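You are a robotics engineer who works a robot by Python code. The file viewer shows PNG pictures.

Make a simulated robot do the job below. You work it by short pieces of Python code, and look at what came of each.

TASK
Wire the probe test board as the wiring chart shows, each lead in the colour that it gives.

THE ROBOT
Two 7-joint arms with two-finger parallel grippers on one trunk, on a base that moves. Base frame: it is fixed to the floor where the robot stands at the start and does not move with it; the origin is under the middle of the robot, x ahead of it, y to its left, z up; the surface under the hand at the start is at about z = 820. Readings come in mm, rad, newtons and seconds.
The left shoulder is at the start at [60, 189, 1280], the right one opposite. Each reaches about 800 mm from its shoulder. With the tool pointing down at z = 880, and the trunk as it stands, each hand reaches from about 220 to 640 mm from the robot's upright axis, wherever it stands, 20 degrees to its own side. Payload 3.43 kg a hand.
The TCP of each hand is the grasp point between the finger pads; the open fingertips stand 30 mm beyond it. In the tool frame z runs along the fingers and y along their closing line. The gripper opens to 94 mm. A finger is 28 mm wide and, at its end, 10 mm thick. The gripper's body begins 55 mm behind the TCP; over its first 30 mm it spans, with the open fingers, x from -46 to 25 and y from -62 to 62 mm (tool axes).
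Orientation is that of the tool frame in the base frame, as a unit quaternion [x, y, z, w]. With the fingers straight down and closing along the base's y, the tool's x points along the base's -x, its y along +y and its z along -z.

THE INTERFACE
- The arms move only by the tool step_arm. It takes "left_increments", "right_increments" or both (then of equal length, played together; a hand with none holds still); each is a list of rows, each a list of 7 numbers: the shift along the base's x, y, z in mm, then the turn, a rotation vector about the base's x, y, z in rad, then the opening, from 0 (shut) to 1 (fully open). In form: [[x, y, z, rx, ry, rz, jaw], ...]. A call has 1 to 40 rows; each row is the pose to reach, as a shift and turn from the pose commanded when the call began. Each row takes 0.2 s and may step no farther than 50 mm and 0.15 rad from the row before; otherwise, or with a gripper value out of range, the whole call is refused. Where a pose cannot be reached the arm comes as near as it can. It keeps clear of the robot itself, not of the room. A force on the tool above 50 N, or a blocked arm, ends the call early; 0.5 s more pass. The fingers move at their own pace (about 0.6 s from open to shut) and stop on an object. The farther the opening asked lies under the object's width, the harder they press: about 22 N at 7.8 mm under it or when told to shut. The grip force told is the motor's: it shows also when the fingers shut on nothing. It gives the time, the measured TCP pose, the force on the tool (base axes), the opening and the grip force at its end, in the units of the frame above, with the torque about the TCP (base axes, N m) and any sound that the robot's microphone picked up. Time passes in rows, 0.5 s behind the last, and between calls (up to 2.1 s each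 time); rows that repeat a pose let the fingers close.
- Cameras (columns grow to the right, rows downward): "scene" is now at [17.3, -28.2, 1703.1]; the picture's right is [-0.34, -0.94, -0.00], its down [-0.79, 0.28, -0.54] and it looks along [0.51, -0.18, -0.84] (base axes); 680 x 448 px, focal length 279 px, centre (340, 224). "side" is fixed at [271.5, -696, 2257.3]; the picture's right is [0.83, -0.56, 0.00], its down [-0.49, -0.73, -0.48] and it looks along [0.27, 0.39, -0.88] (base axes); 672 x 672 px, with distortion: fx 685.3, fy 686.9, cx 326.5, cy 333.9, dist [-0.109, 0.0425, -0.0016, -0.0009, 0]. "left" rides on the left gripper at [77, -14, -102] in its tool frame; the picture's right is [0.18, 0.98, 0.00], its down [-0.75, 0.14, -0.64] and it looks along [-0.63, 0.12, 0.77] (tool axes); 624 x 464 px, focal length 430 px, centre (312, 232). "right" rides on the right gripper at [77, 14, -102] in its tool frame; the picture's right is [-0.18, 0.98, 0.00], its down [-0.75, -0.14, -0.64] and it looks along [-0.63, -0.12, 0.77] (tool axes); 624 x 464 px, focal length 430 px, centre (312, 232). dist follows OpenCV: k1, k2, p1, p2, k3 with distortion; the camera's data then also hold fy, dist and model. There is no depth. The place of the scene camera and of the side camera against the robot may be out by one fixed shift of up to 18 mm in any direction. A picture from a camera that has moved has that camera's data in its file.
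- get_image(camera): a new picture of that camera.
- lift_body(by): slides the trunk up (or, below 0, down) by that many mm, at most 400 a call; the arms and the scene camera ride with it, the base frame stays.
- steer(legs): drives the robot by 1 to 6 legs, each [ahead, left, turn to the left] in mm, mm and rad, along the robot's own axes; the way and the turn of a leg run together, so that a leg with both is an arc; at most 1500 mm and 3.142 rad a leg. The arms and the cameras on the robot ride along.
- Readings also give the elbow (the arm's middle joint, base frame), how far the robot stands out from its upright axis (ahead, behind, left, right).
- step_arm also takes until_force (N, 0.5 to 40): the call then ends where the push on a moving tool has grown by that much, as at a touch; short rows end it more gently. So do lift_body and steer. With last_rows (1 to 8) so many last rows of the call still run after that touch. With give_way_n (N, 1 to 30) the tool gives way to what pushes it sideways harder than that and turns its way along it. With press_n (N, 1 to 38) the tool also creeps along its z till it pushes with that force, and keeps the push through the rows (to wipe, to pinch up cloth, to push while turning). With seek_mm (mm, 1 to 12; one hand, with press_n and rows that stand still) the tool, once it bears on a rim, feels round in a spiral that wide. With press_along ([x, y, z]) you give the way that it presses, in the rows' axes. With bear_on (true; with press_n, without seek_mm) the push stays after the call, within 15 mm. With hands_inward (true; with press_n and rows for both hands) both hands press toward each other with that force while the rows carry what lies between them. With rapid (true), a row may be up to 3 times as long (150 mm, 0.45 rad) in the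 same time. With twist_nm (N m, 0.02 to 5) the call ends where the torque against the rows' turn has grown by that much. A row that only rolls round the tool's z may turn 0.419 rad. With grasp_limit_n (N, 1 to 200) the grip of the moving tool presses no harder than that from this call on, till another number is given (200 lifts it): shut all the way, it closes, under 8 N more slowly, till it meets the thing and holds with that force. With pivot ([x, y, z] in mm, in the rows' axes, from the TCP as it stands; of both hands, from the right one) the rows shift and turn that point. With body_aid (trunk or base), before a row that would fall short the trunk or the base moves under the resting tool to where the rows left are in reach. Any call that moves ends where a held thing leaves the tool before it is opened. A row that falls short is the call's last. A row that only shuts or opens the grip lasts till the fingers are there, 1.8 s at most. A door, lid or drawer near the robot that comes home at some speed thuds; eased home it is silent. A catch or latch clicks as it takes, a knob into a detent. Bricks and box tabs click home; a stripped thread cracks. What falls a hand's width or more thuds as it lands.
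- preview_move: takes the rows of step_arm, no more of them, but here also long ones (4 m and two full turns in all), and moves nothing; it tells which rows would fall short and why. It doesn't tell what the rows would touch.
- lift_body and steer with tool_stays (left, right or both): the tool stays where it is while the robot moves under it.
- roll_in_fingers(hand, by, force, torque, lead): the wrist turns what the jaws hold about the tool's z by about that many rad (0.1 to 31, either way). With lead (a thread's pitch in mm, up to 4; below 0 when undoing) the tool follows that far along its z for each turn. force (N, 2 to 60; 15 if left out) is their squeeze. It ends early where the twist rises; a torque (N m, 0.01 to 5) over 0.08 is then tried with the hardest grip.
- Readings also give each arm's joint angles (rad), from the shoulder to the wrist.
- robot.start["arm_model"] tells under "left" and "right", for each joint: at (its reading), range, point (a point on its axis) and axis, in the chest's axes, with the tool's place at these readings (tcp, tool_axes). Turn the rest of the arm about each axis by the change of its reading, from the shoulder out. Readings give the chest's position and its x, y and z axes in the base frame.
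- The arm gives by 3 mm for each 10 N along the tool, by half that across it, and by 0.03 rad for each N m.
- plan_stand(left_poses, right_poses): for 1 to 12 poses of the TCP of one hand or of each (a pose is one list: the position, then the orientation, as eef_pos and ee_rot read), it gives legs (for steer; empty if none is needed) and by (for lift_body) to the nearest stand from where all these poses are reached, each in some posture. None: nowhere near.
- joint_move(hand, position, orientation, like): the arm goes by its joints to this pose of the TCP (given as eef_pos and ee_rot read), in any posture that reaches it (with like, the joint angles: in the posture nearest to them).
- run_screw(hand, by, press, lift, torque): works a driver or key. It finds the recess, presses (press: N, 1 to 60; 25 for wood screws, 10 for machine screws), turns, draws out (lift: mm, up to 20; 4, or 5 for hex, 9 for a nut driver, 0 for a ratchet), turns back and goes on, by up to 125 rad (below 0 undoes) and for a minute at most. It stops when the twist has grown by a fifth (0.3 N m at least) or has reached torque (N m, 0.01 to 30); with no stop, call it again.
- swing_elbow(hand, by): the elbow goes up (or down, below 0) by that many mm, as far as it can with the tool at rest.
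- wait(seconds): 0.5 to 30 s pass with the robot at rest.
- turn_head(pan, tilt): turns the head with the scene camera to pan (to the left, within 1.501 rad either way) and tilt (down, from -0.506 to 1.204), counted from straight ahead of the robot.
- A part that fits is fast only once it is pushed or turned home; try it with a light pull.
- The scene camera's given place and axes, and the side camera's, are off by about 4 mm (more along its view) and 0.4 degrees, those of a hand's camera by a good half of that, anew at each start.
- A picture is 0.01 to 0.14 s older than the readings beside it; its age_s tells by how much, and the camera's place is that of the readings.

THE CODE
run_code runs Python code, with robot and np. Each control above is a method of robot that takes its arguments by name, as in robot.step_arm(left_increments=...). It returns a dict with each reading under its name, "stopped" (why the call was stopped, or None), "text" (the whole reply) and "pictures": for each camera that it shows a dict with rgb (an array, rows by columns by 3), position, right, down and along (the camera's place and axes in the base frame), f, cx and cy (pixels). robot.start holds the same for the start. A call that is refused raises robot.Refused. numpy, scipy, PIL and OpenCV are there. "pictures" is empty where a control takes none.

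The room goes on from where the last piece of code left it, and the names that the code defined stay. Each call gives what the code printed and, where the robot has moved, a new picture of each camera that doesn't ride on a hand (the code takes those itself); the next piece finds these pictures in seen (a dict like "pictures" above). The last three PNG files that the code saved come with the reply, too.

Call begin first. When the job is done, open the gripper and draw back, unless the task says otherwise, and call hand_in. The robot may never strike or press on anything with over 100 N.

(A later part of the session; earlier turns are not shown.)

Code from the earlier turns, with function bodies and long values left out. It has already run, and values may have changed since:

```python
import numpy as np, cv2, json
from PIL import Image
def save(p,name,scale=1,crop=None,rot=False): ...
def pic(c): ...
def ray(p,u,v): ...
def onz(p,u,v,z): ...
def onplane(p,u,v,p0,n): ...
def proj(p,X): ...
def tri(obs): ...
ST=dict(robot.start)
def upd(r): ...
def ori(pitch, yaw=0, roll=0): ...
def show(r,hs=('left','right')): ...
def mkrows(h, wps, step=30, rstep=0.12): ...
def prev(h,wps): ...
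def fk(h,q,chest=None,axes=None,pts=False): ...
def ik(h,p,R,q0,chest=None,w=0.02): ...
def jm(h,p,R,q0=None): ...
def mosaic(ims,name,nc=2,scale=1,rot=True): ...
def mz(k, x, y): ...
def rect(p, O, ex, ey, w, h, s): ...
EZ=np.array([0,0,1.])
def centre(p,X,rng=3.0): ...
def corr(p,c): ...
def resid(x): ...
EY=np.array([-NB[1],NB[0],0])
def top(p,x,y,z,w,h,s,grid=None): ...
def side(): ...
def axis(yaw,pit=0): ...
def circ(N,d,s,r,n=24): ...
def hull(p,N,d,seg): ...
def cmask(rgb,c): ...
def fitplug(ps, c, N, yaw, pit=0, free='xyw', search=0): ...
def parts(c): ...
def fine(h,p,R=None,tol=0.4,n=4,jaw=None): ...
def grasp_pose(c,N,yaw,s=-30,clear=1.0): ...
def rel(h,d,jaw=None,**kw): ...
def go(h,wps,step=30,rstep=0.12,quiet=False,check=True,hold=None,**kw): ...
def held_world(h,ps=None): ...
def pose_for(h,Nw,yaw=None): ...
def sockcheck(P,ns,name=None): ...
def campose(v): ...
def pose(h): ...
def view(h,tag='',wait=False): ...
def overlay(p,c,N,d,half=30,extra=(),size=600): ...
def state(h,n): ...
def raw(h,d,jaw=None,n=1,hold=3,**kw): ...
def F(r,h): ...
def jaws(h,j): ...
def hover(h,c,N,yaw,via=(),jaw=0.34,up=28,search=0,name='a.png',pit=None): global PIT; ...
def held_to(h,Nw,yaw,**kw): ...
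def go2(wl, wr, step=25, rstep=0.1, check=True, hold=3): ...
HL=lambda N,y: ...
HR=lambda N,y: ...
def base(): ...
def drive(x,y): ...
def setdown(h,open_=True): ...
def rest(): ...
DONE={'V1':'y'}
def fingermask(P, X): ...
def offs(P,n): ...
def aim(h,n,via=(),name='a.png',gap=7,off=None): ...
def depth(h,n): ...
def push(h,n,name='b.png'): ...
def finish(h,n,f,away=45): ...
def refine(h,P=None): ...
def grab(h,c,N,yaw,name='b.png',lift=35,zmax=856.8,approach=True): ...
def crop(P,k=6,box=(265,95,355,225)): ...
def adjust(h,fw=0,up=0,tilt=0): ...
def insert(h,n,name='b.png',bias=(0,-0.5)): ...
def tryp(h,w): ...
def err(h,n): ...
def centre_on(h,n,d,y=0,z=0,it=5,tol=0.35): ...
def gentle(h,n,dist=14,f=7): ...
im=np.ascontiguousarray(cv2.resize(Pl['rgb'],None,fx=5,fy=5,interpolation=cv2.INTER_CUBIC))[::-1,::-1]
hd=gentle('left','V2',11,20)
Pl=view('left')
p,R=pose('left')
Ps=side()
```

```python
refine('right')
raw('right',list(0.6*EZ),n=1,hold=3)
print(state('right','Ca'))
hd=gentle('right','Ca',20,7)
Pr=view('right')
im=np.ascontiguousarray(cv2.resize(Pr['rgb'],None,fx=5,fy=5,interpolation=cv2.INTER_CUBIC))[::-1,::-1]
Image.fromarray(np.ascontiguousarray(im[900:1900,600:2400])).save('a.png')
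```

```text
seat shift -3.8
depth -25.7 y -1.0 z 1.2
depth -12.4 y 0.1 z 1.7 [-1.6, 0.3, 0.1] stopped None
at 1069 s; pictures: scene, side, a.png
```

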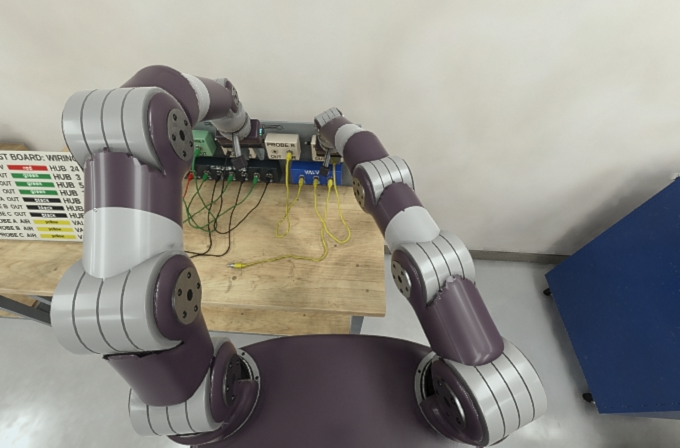

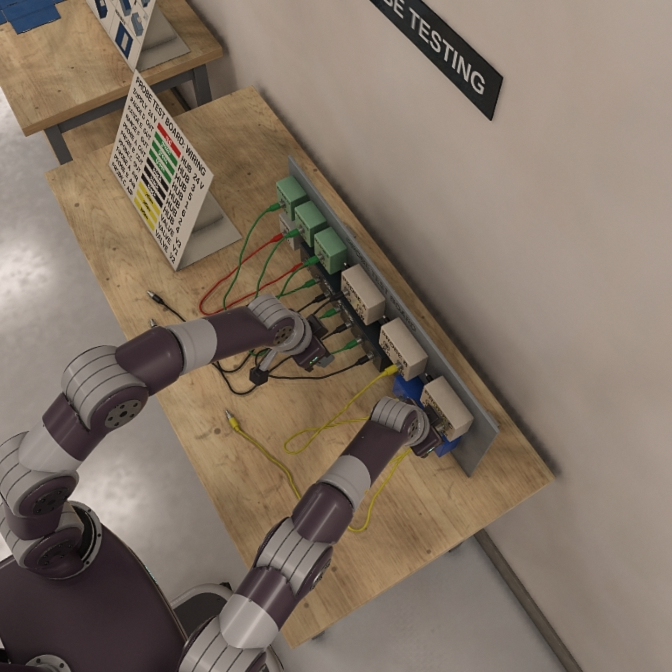

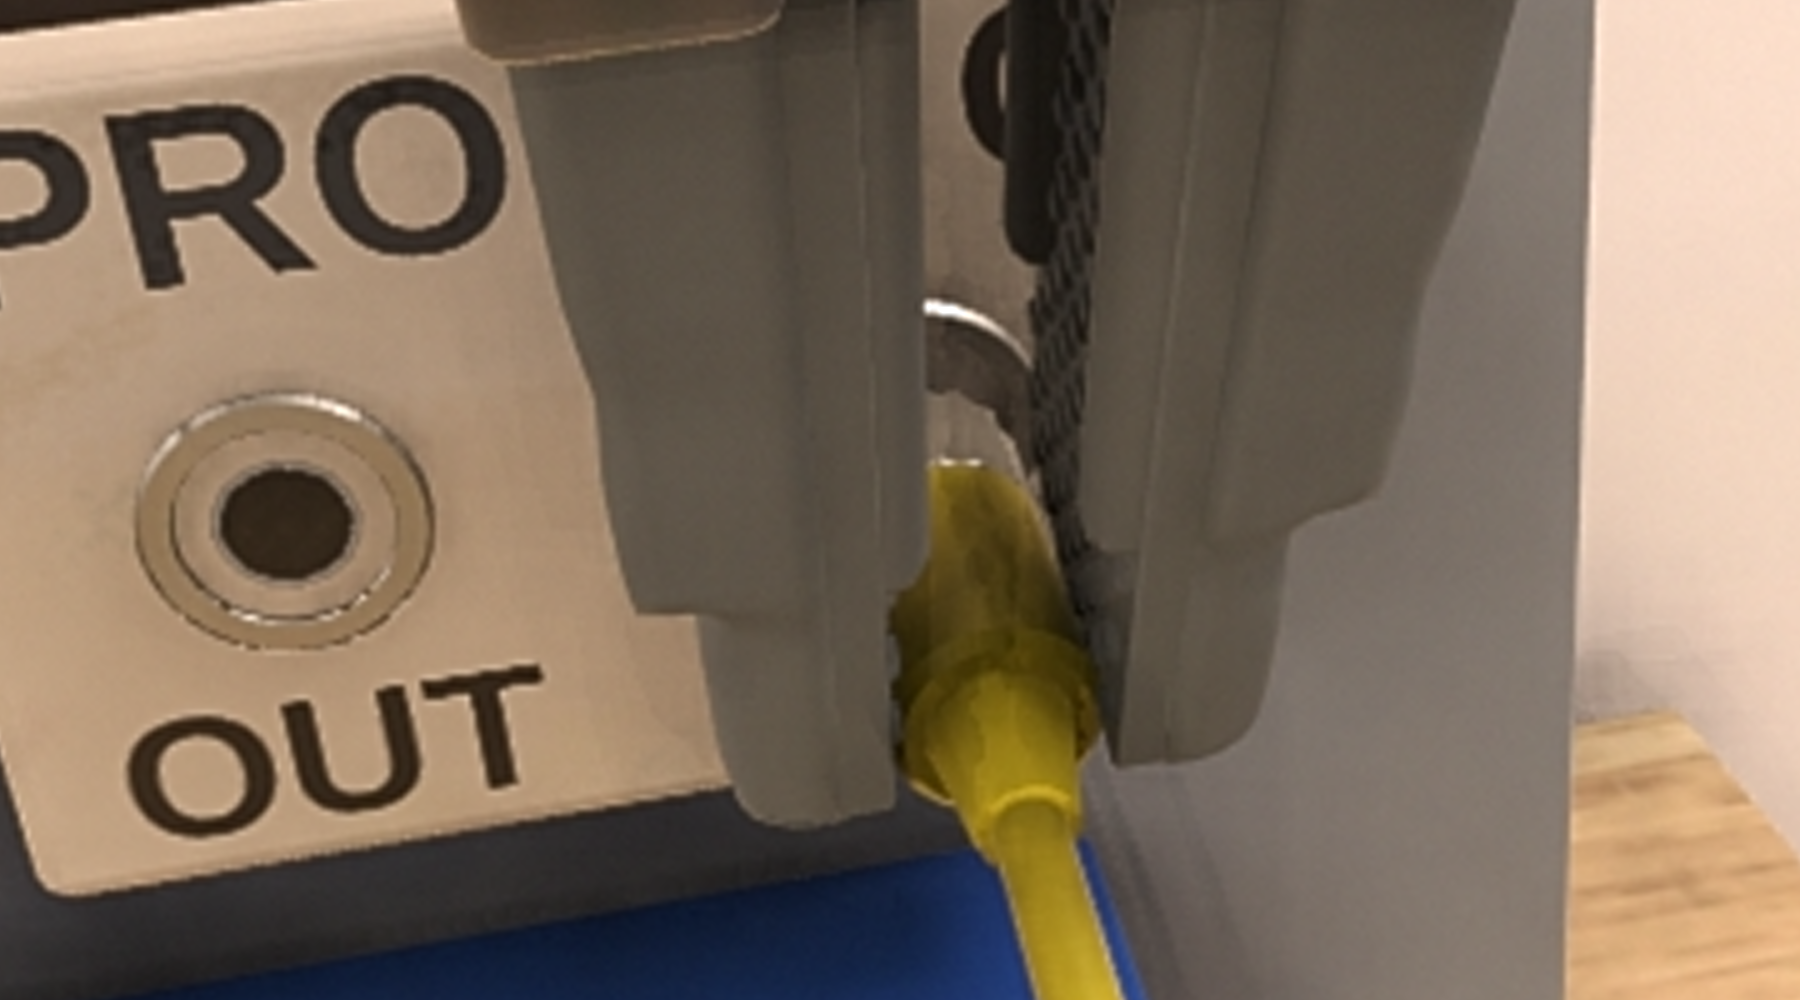

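```python
def wiggle(h,n,a=2.0):
    out=[]
    for d in [a*EY,-2*a*EY,a*EY+a*EZ,-2*a*EZ]:
        raw(h,list(d),n=1,hold=4); out.append(np.array(ST[h+'_ft_force'])); print('  ',state(h,n),out[-1])
    raw(h,list(a*EZ),n=1,hold=3)
    print(' dFy %.1f dFz %.1f'%(out[1][1]-out[0][1],out[3][2]-out[2][2]))
wiggle('right','Ca')
```

```text
depth -13.2 y 0.7 z 2.4 [-1.6 -3.1 -0.6]
   depth -13.0 y -0.4 z 1.5 [-2.1  2.2  1.3]
   depth -13.1 y 1.2 z 2.4 [-1.6  1.5 -2.2]
   depth -12.5 y -0.5 z 0.9 [-4.7  0.1  2.1]
 dFy 5.3 dFz 4.3
at 1074 s; pictures: scene, side
```

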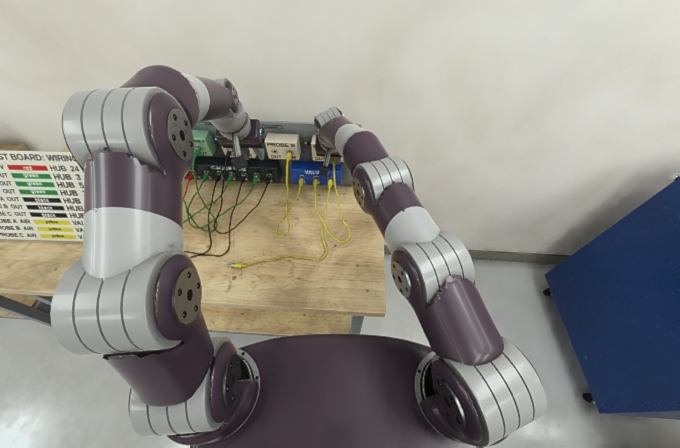

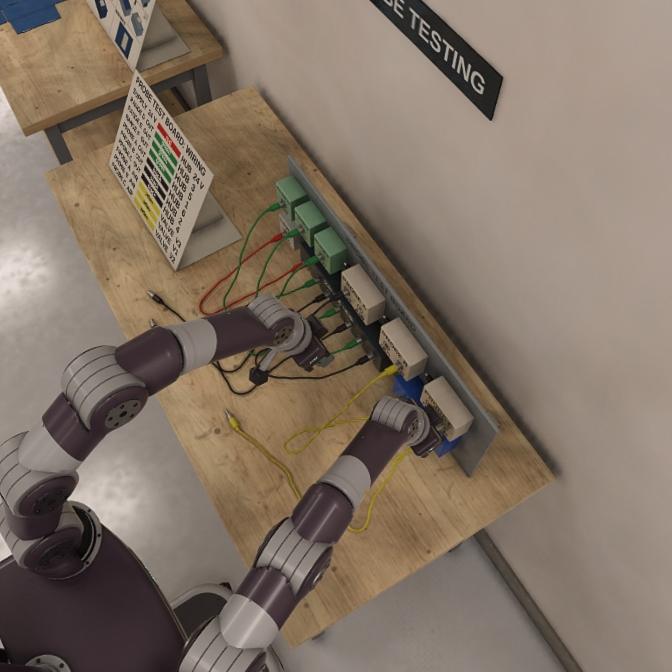

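```python
hd=gentle('right','Ca',13,20)
if hd and 'snap' in str(hd):
    finish('right','Ca',F(upd(robot.wait(seconds=.5)),'right'))
print(DONE)
Pr=view('right'); save(Pr,'a.png',2,rot=True)
```

```text
HEARD snap
depth -7.1 y 0.4 z 2.3 [-15.6, 0.1, 2.4]  snap
 pull 7.1 N depth -6.0 -> -6.8
{'V1': 'y', 'H4': 'k', 'H2': 'k', 'H1': 'g', 'F': 'g', 'S': 'r', 'H24': 'r', 'H3': 'g', 'D': 'g', 'Ba': 'y', 'V3': 'y', 'H5': 'g', 'E': 'g', 'H6': 'k', 'Ao': 'k', 'V2': 'y', 'Ca': 'y'}
at 1084 s; pictures: scene, side, a.png
```

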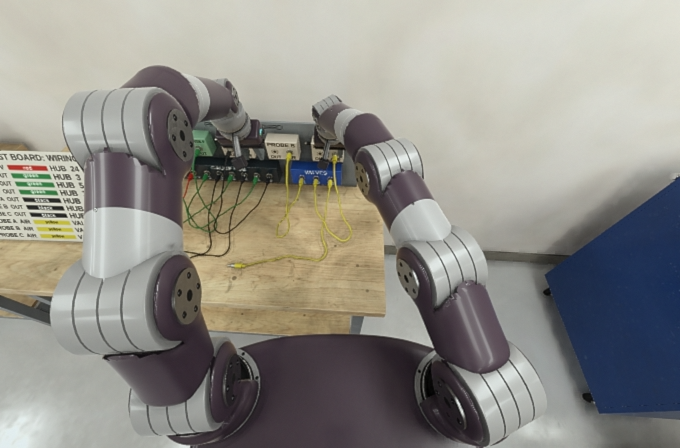

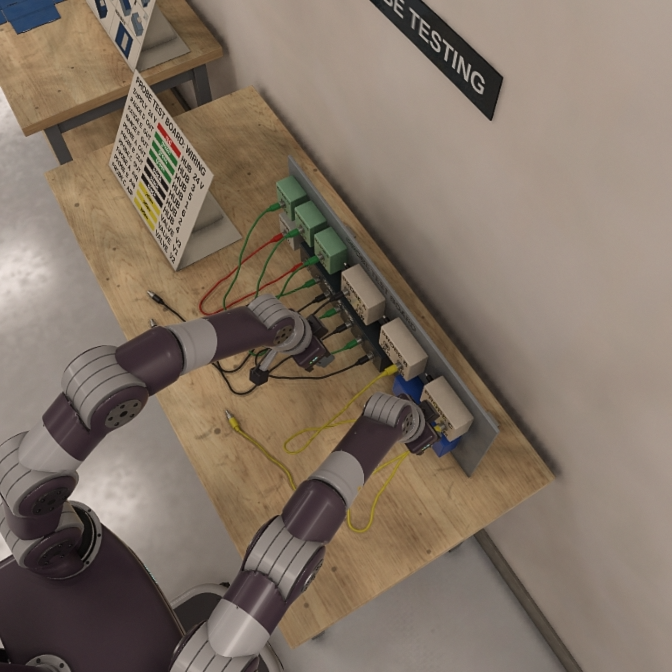

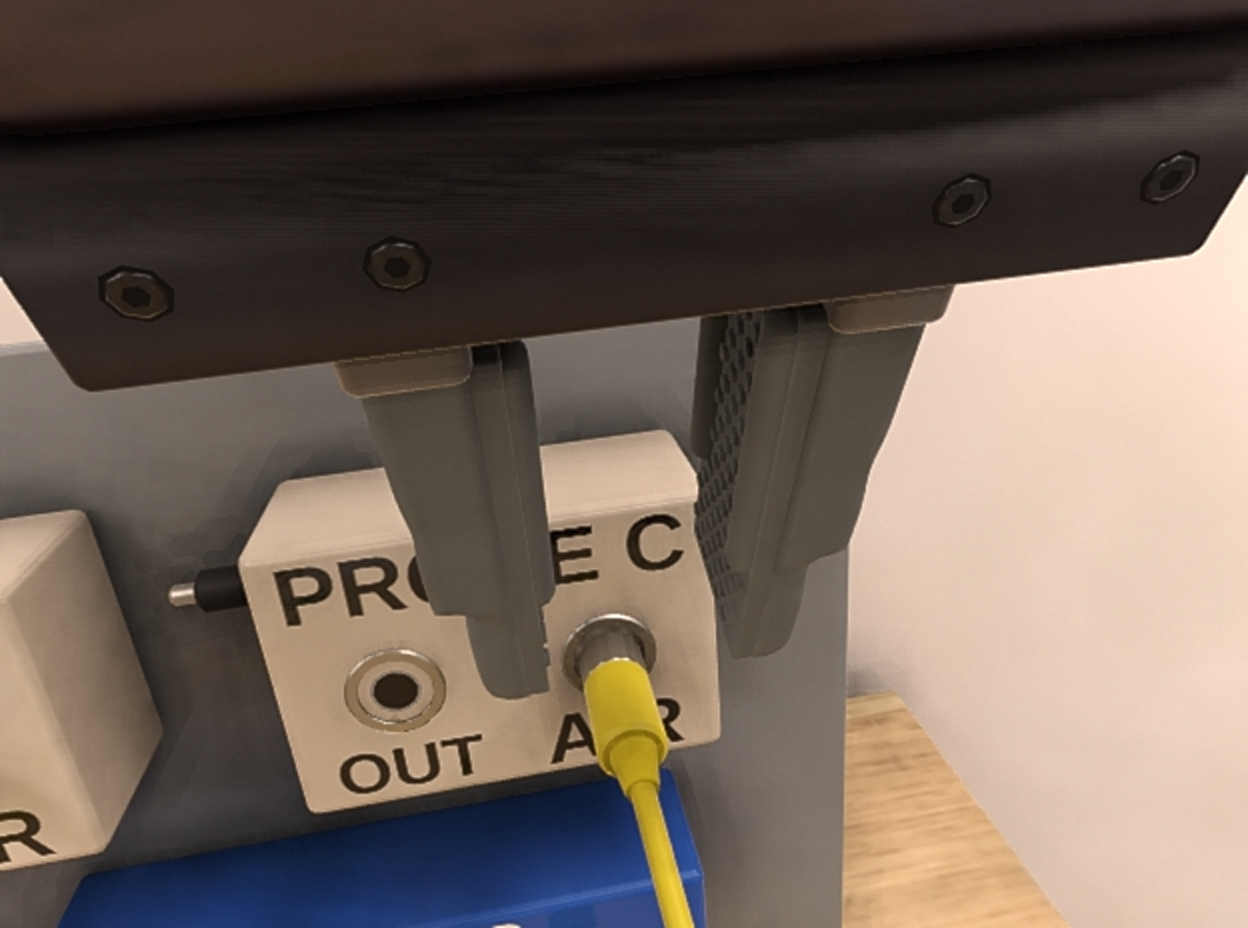

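```python
p,R=pose('right')
go('right',[(p+np.array([-40,0,40]),R,0.32),(np.array([570,-560,1160.]),ori(24,0),0.3)],quiet=True)
go('left',[(np.array([540,-190,1190.]),ori(24,0),0.3)],quiet=True)
drive(-45,-250)
print(pose('left')[0],pose('right')[0])
Ps=side(); save(Ps,'b.png',3,crop=(130,170,500,560))
Pc=pic('scene'); save(Pc,'a.png',4,crop=(160,110,470,310))
```

```text
base [-44.8, -244.9, 0.006] None 
[ 526.201   21.102 1189.081] [ 557.45  -346.781 1160.099]
at 1091 s; pictures: scene, side, b.png, a.png
```

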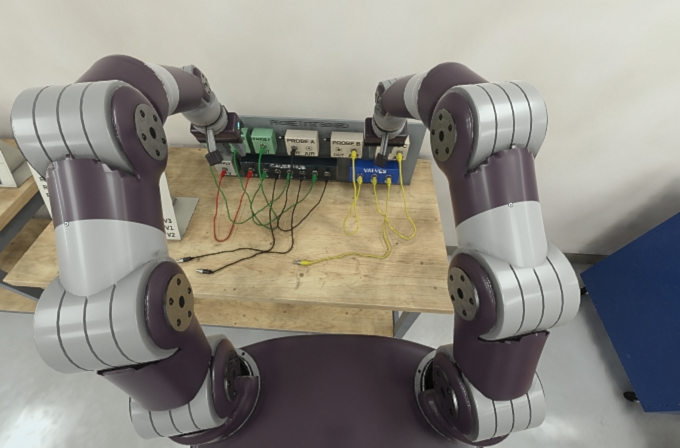

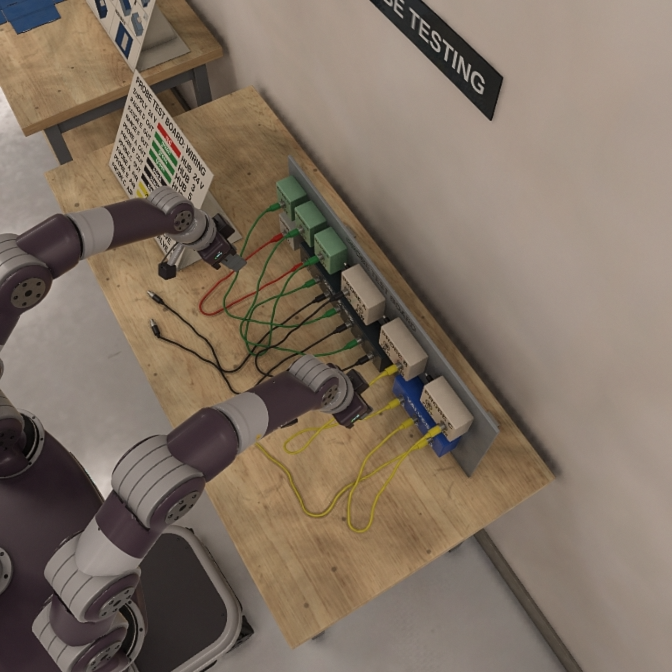

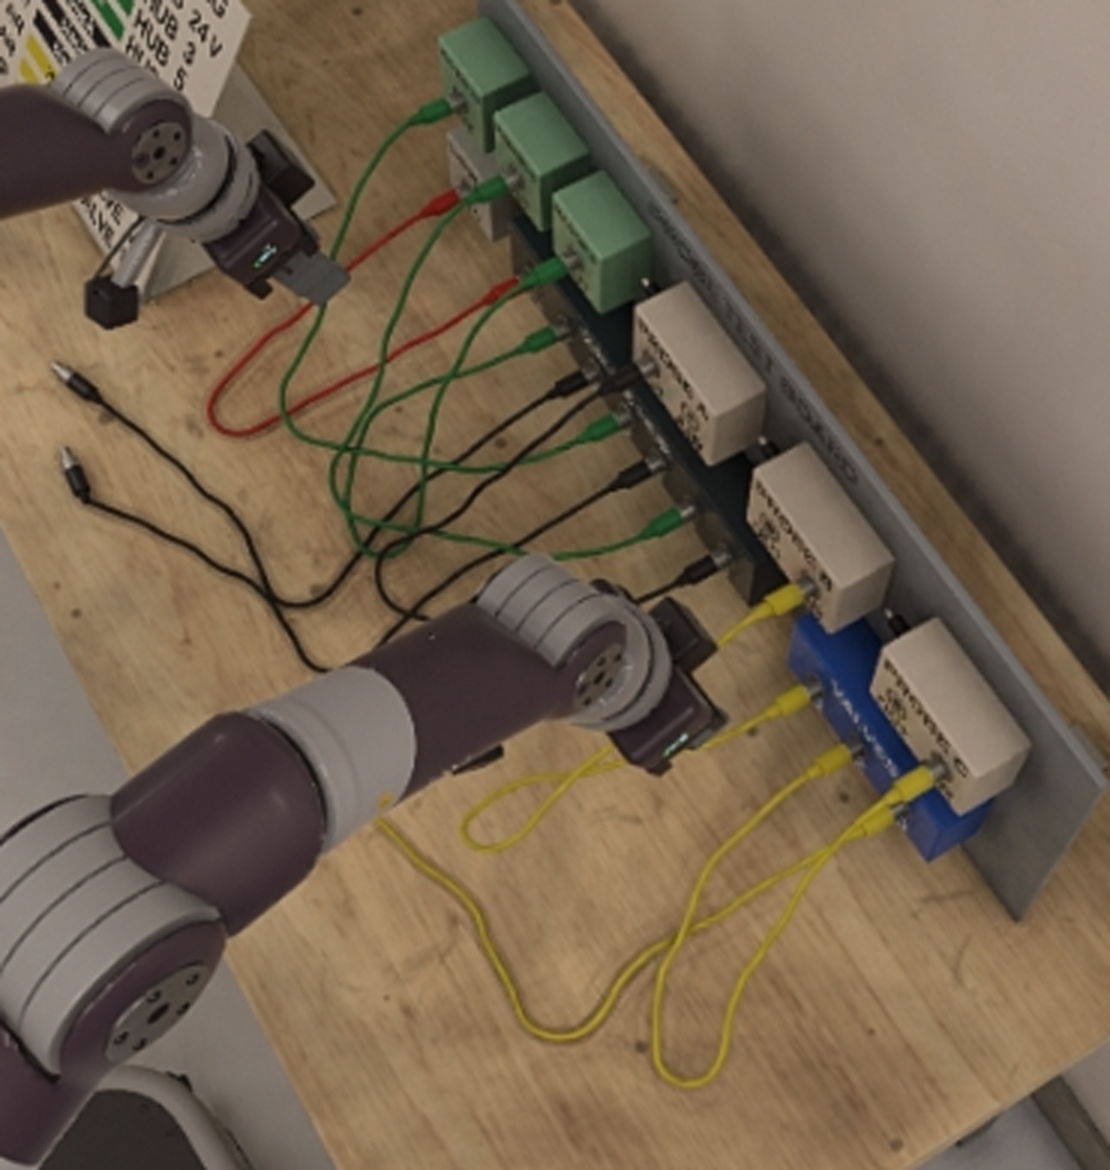

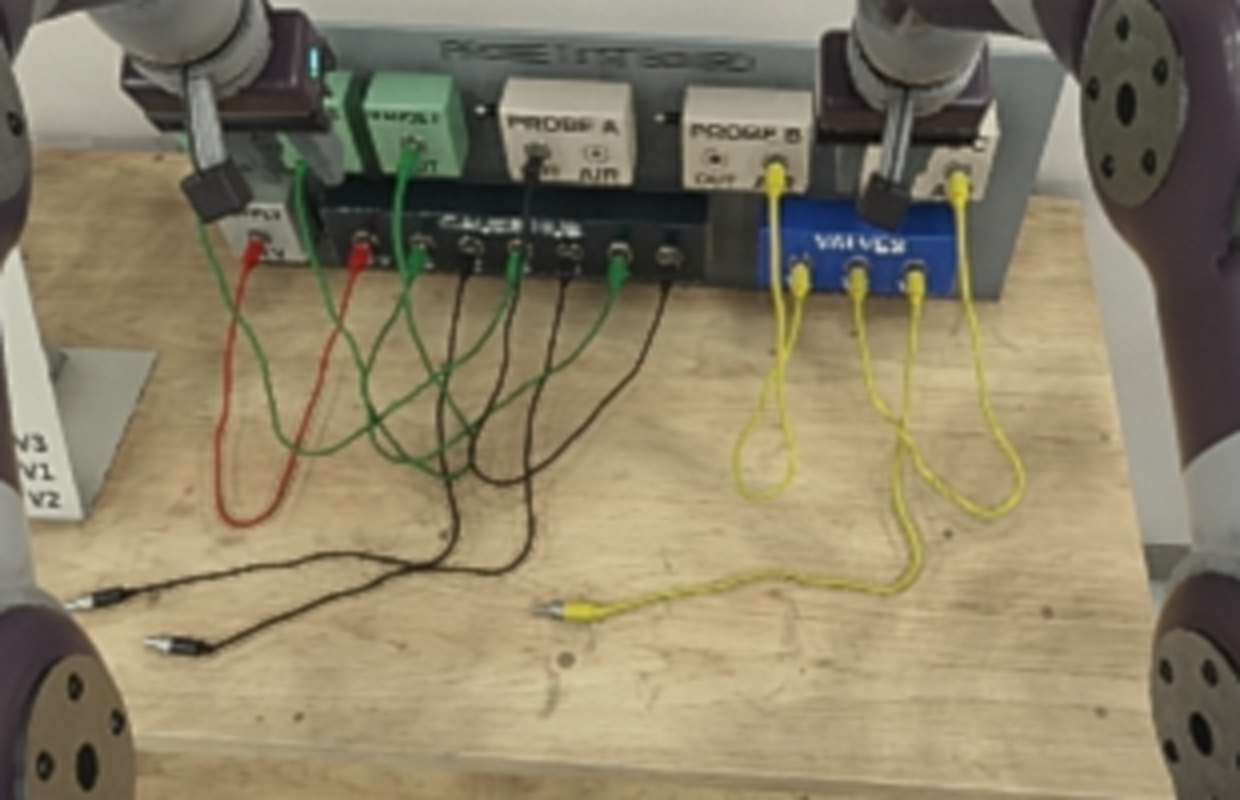

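```python
via=[(np.array([520,-220,1090.]),ori(25,12),0.3),(np.array([480,-170,990.]),ori(27,25),0.3),(np.array([430,-160,935.]),ori(27,50),0.3)]
N,yw=hover('right','y',(396,-115),82,via=via,jaw=0.3,up=30,search=8)
```

```text
right plug [ 399.6 -112.2  829.4] yaw 89.4 score 222 [-0.475, 0.503, 1.421, 0.571, 0.845, 0.518, -1.67]
at 1095 s; pictures: scene, side, a.png
```

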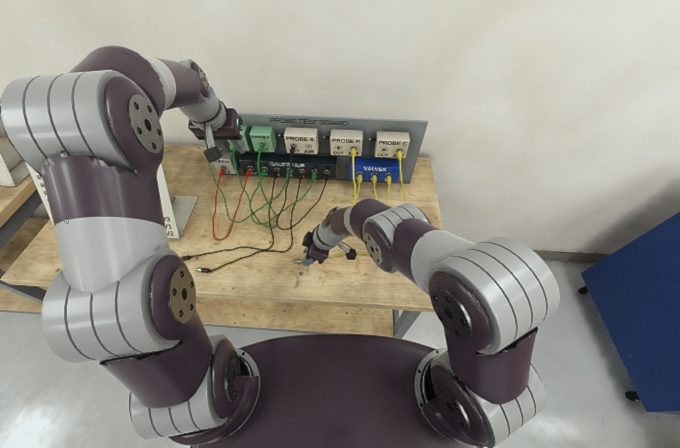

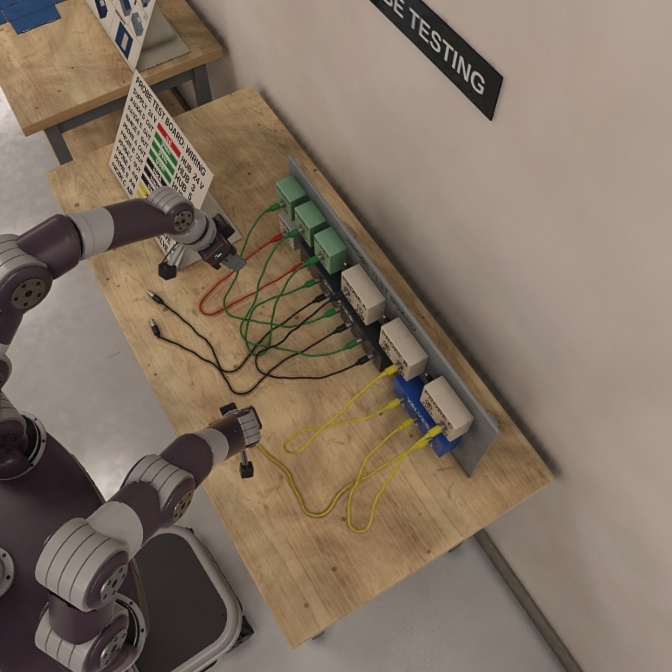

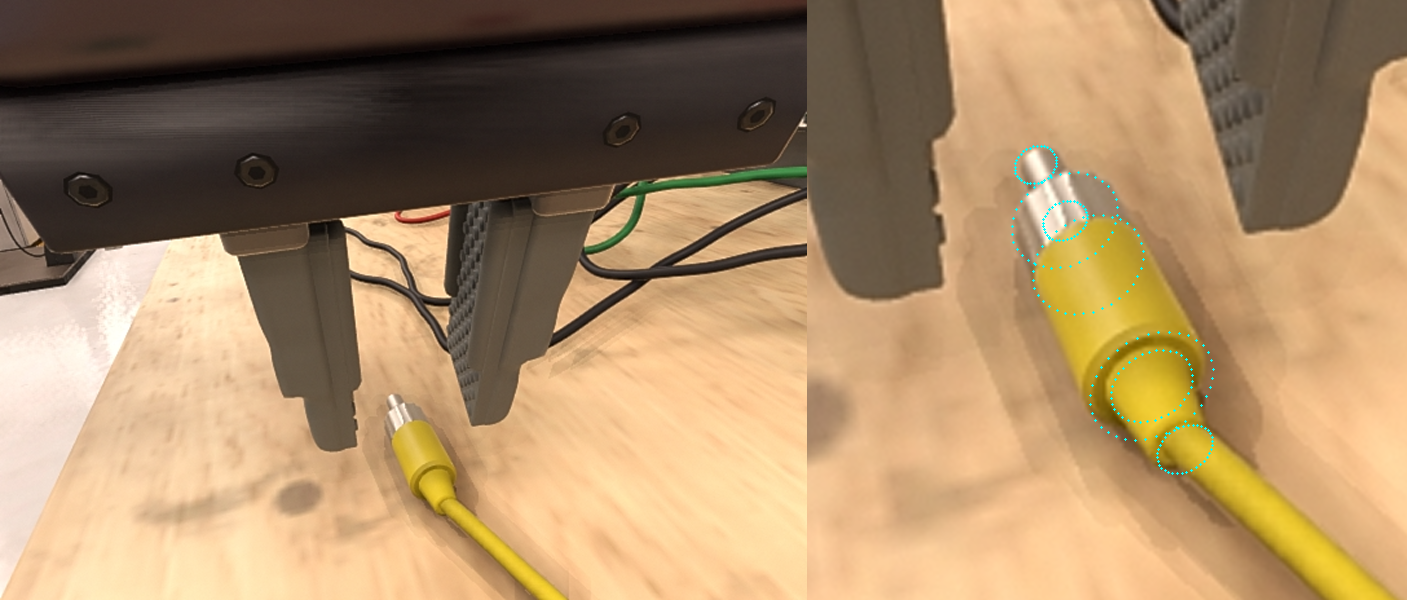

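```python
grab('right','y',N,yw-1,name='a.png',lift=25)
wps=[HR([430,-125,880],65),HR([480,-140,920],40),HR([530,-150,980],20),HR([600,-150,1040],6)]
prev('right',wps)
print(ST['right_joint angles'])
```

```text
touch z 853.7 stopped [0.7, 0.4, 0.9]
width 13.5 fw 31.7 down 24.7
 seat shift -0.0
every row is in reach
[-0.478, 0.627, 1.328, 0.508, 0.787, 0.588, -1.71]
at 1102 s; pictures: scene, side, a.png
```

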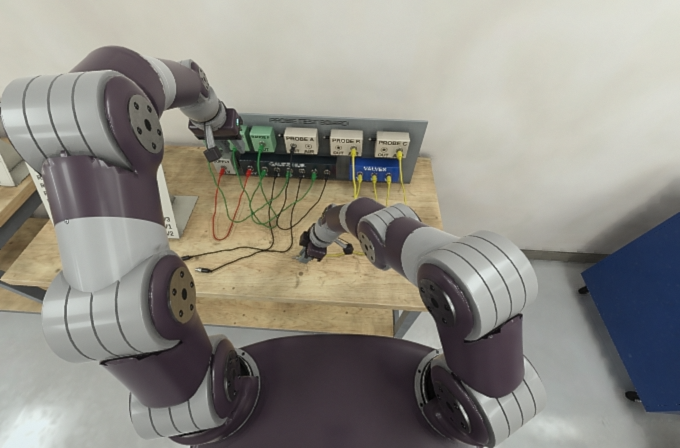

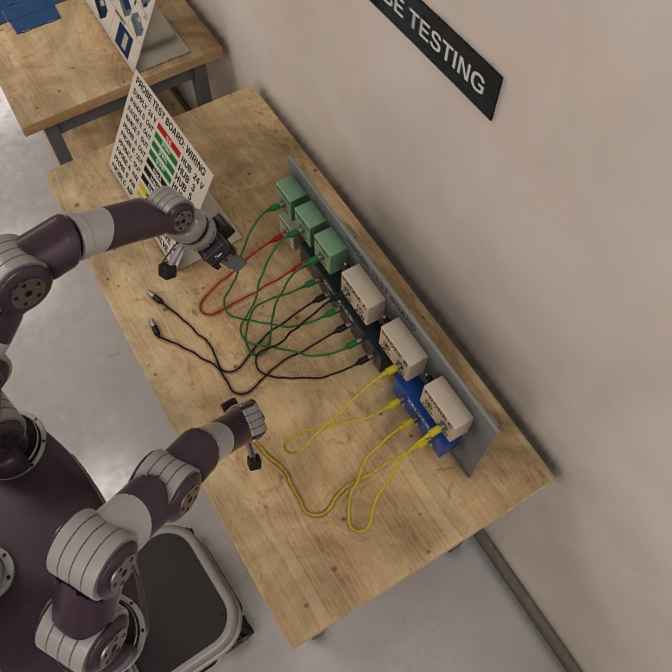

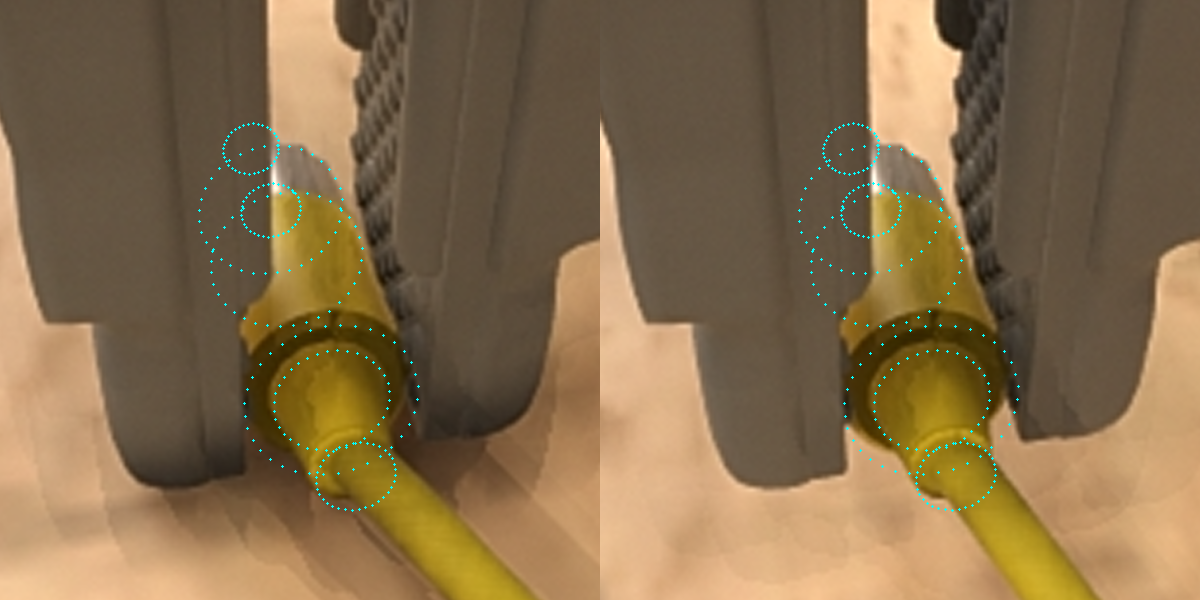

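```python
adjust('right',tilt=-1.5)
wps=[HR([435,-135,862],62),HR([500,-175,862],32),HR([560,-205,870],12)]
go('right',wps,step=16,rstep=0.08)
Ps=side(); save(Ps,'b.png',3,crop=(200,280,480,560))
wps=[HR([590,-198,950],5),HR([620,-170,1025],0)]
go('right',wps,step=14,rstep=0.08)
Ps=side(); save(Ps,'a.png',3,crop=(200,280,480,560))
```

```text
t 1106.9 stopped None
  right [527.3, -210.5, 895.9] pitch 28.2 roll -0.4 yaw 11.9 F [-0.7, -0.2, -0.7] T [0.03, 0.01, -0.02] w 13.5 g 21.3
t 1110.4 stopped None
  right [587.5, -172.7, 1049.5] pitch 28.5 roll 0.1 yaw -0.1 F [-0.1, 0.5, -0.1] T [0.03, 0.01, 0.01] w 13.5 g 21.7
at 1110 s; pictures: scene, side, b.png, a.png
```

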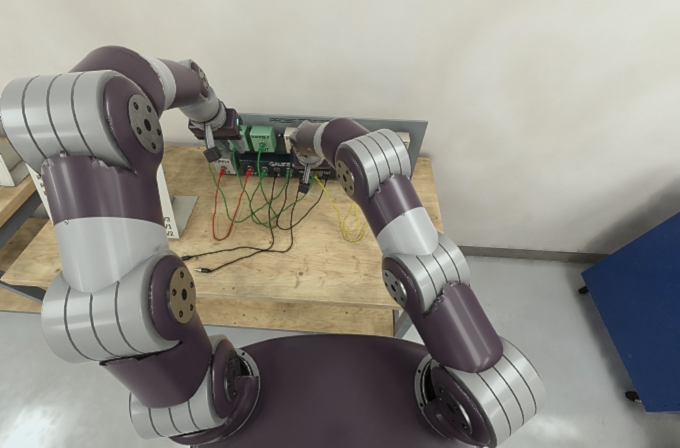

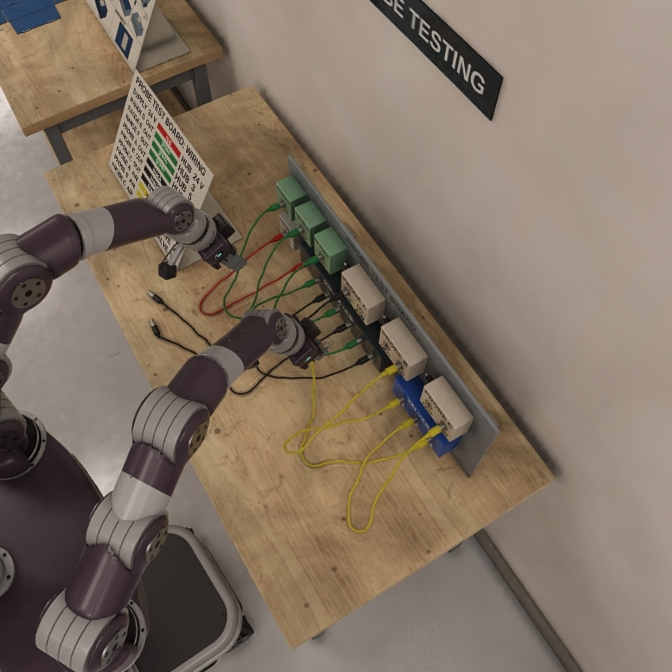

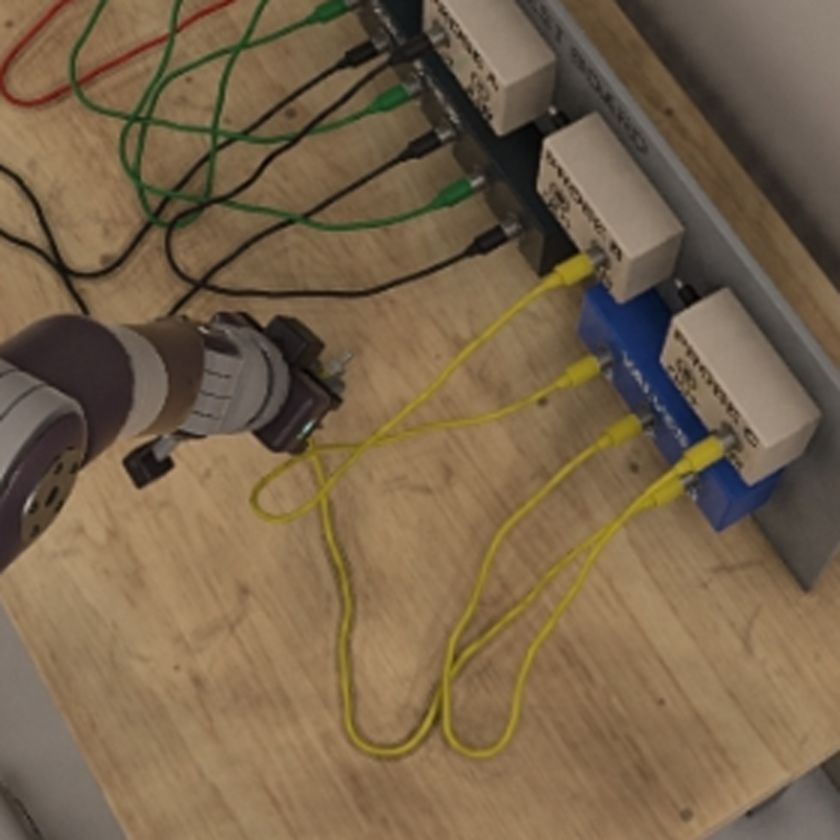

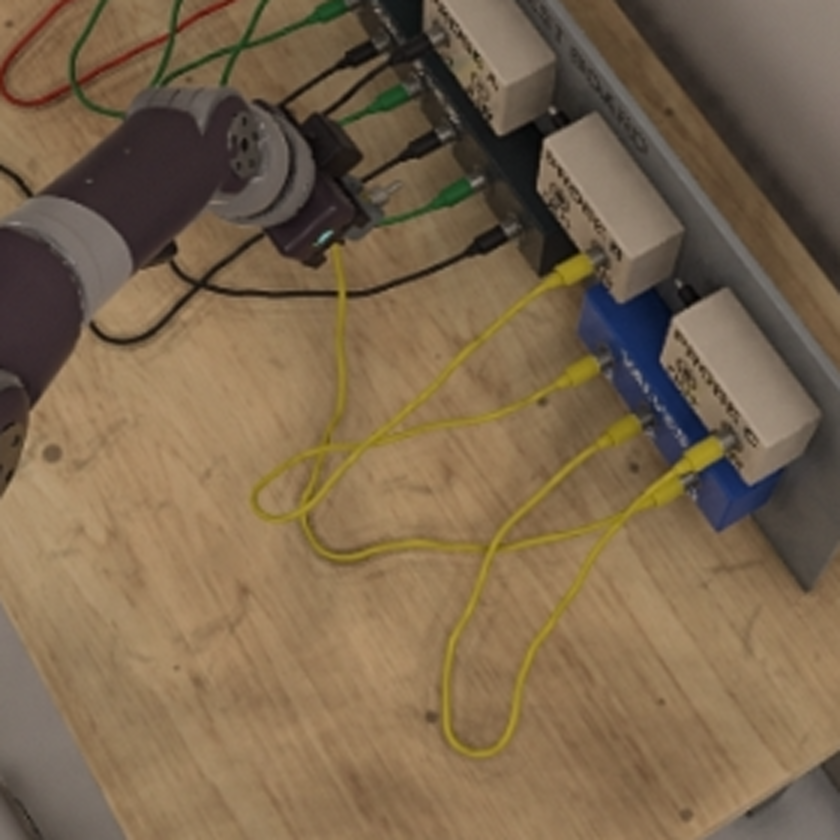

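```python
go('left',[(np.array([520,60,1190.]),ori(24,0),0.3)],quiet=True)
r=upd(robot.steer(legs=[[25,70,0]],tool_stays='right')); print(r['stopped'] if r else None, base(), held_world('right')[0], pose('left')[0])
aim('right','Aa',via=[HR([660,-145,1025],-3.2)],name='a.png')
Ps=side(); save(Ps,'b.png',3,crop=(200,240,480,520))
print(ST['right_ft_force'])
```

```text
None [ -18.6   -180.9      0.008] [ 620.207 -174.411 1024.711] [ 543.856  126.987 1191.563]
 aim Aa {'Bo': [0.2, -0.5, 0.1]} err -0.0 0.4 depth -20.7
[0.0, 0.1, -0.1]
at 1117 s; pictures: scene, side, a.png, b.png
```

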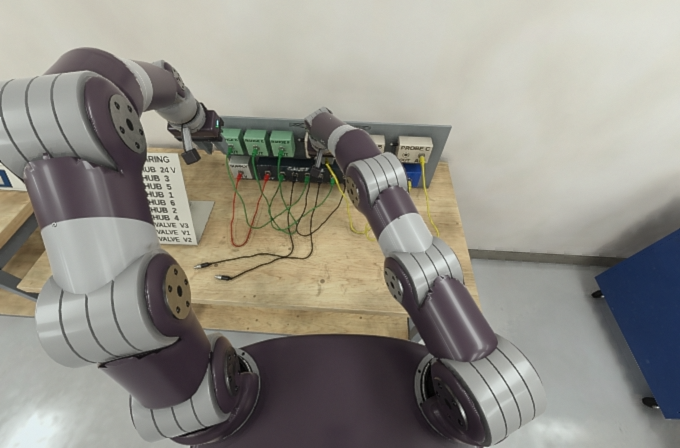

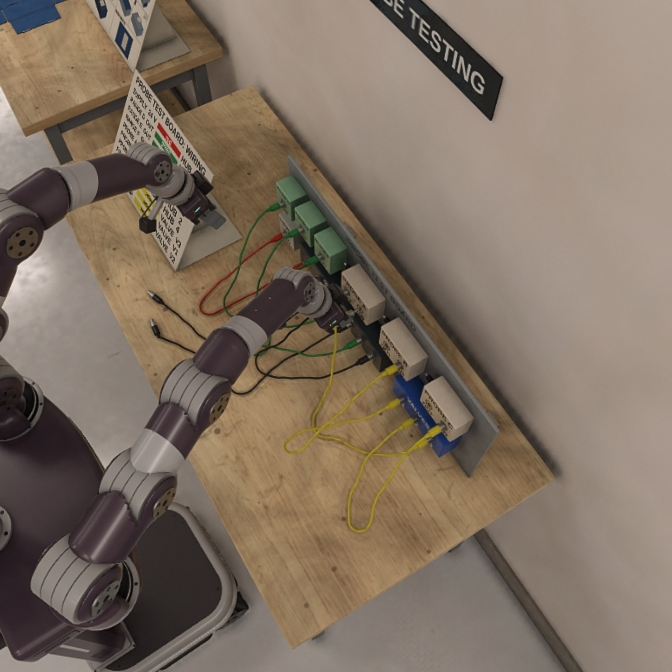

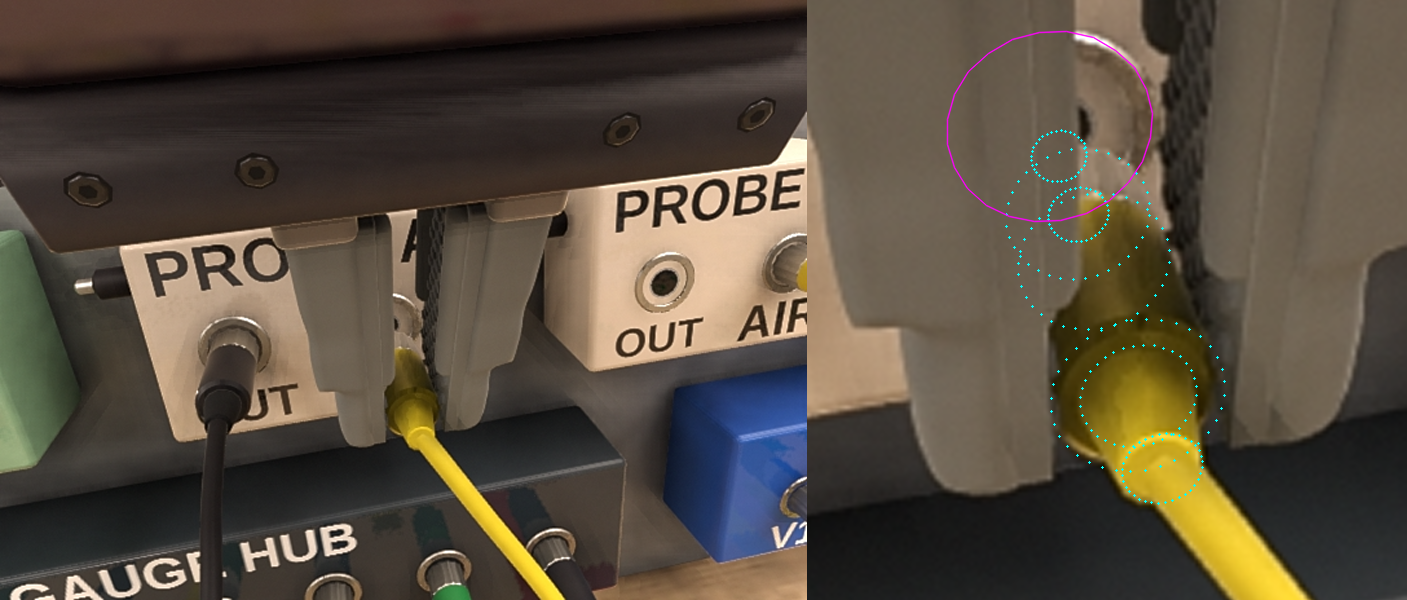

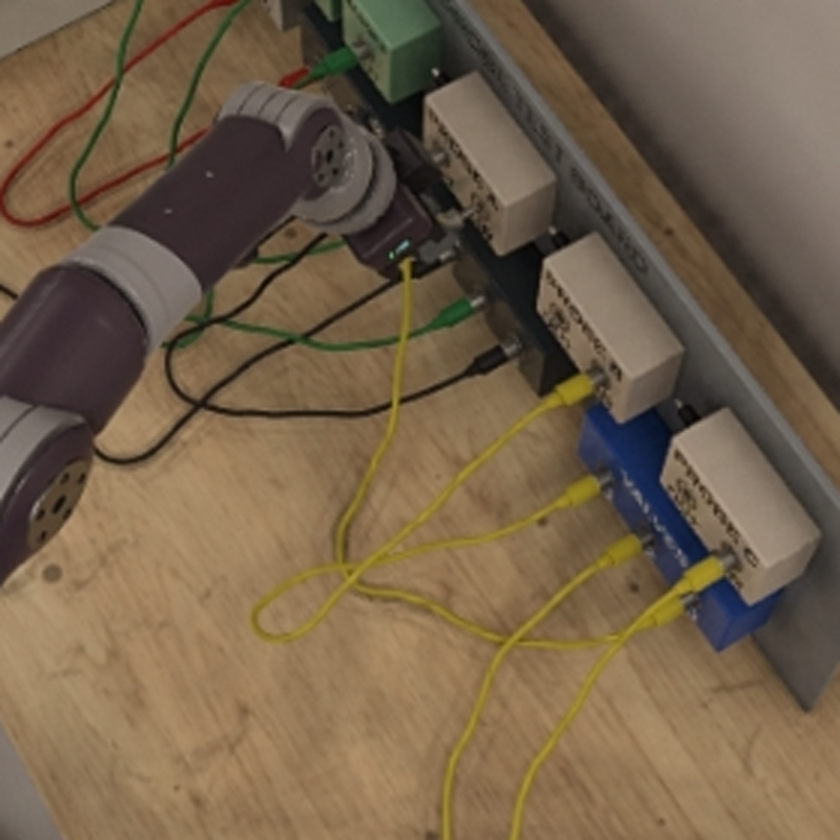

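```python
raw('right',list(0.5*EZ-0.3*EY),n=1,hold=3)
print(state('right','Aa'))
hd=gentle('right','Aa',18,7)
wiggle('right','Aa',1.6)
Pr=view('right')
im=np.ascontiguousarray(cv2.resize(Pr['rgb'],None,fx=5,fy=5,interpolation=cv2.INTER_CUBIC))[::-1,::-1]
Image.fromarray(np.ascontiguousarray(im[900:1900,600:2400])).save('a.png')
```

```text
depth -20.1 y -2.2 z -0.1
depth -13.9 y -0.8 z 1.2 [-0.8, 1.0, -0.9]  None
   depth -15.9 y -1.5 z 0.8 [-1.   0.6  0.1]
   depth -13.7 y 0.0 z 2.1 [-0.5  4.3 -0.2]
   depth -15.4 y -0.8 z 0.9 [ 0.3  3.1 -1.1]
   depth -13.0 y -0.7 z 1.6 [-1.4  1.5  2.7]
 dFy 3.7 dFz 3.8
at 1125 s; pictures: scene, side, a.png
```

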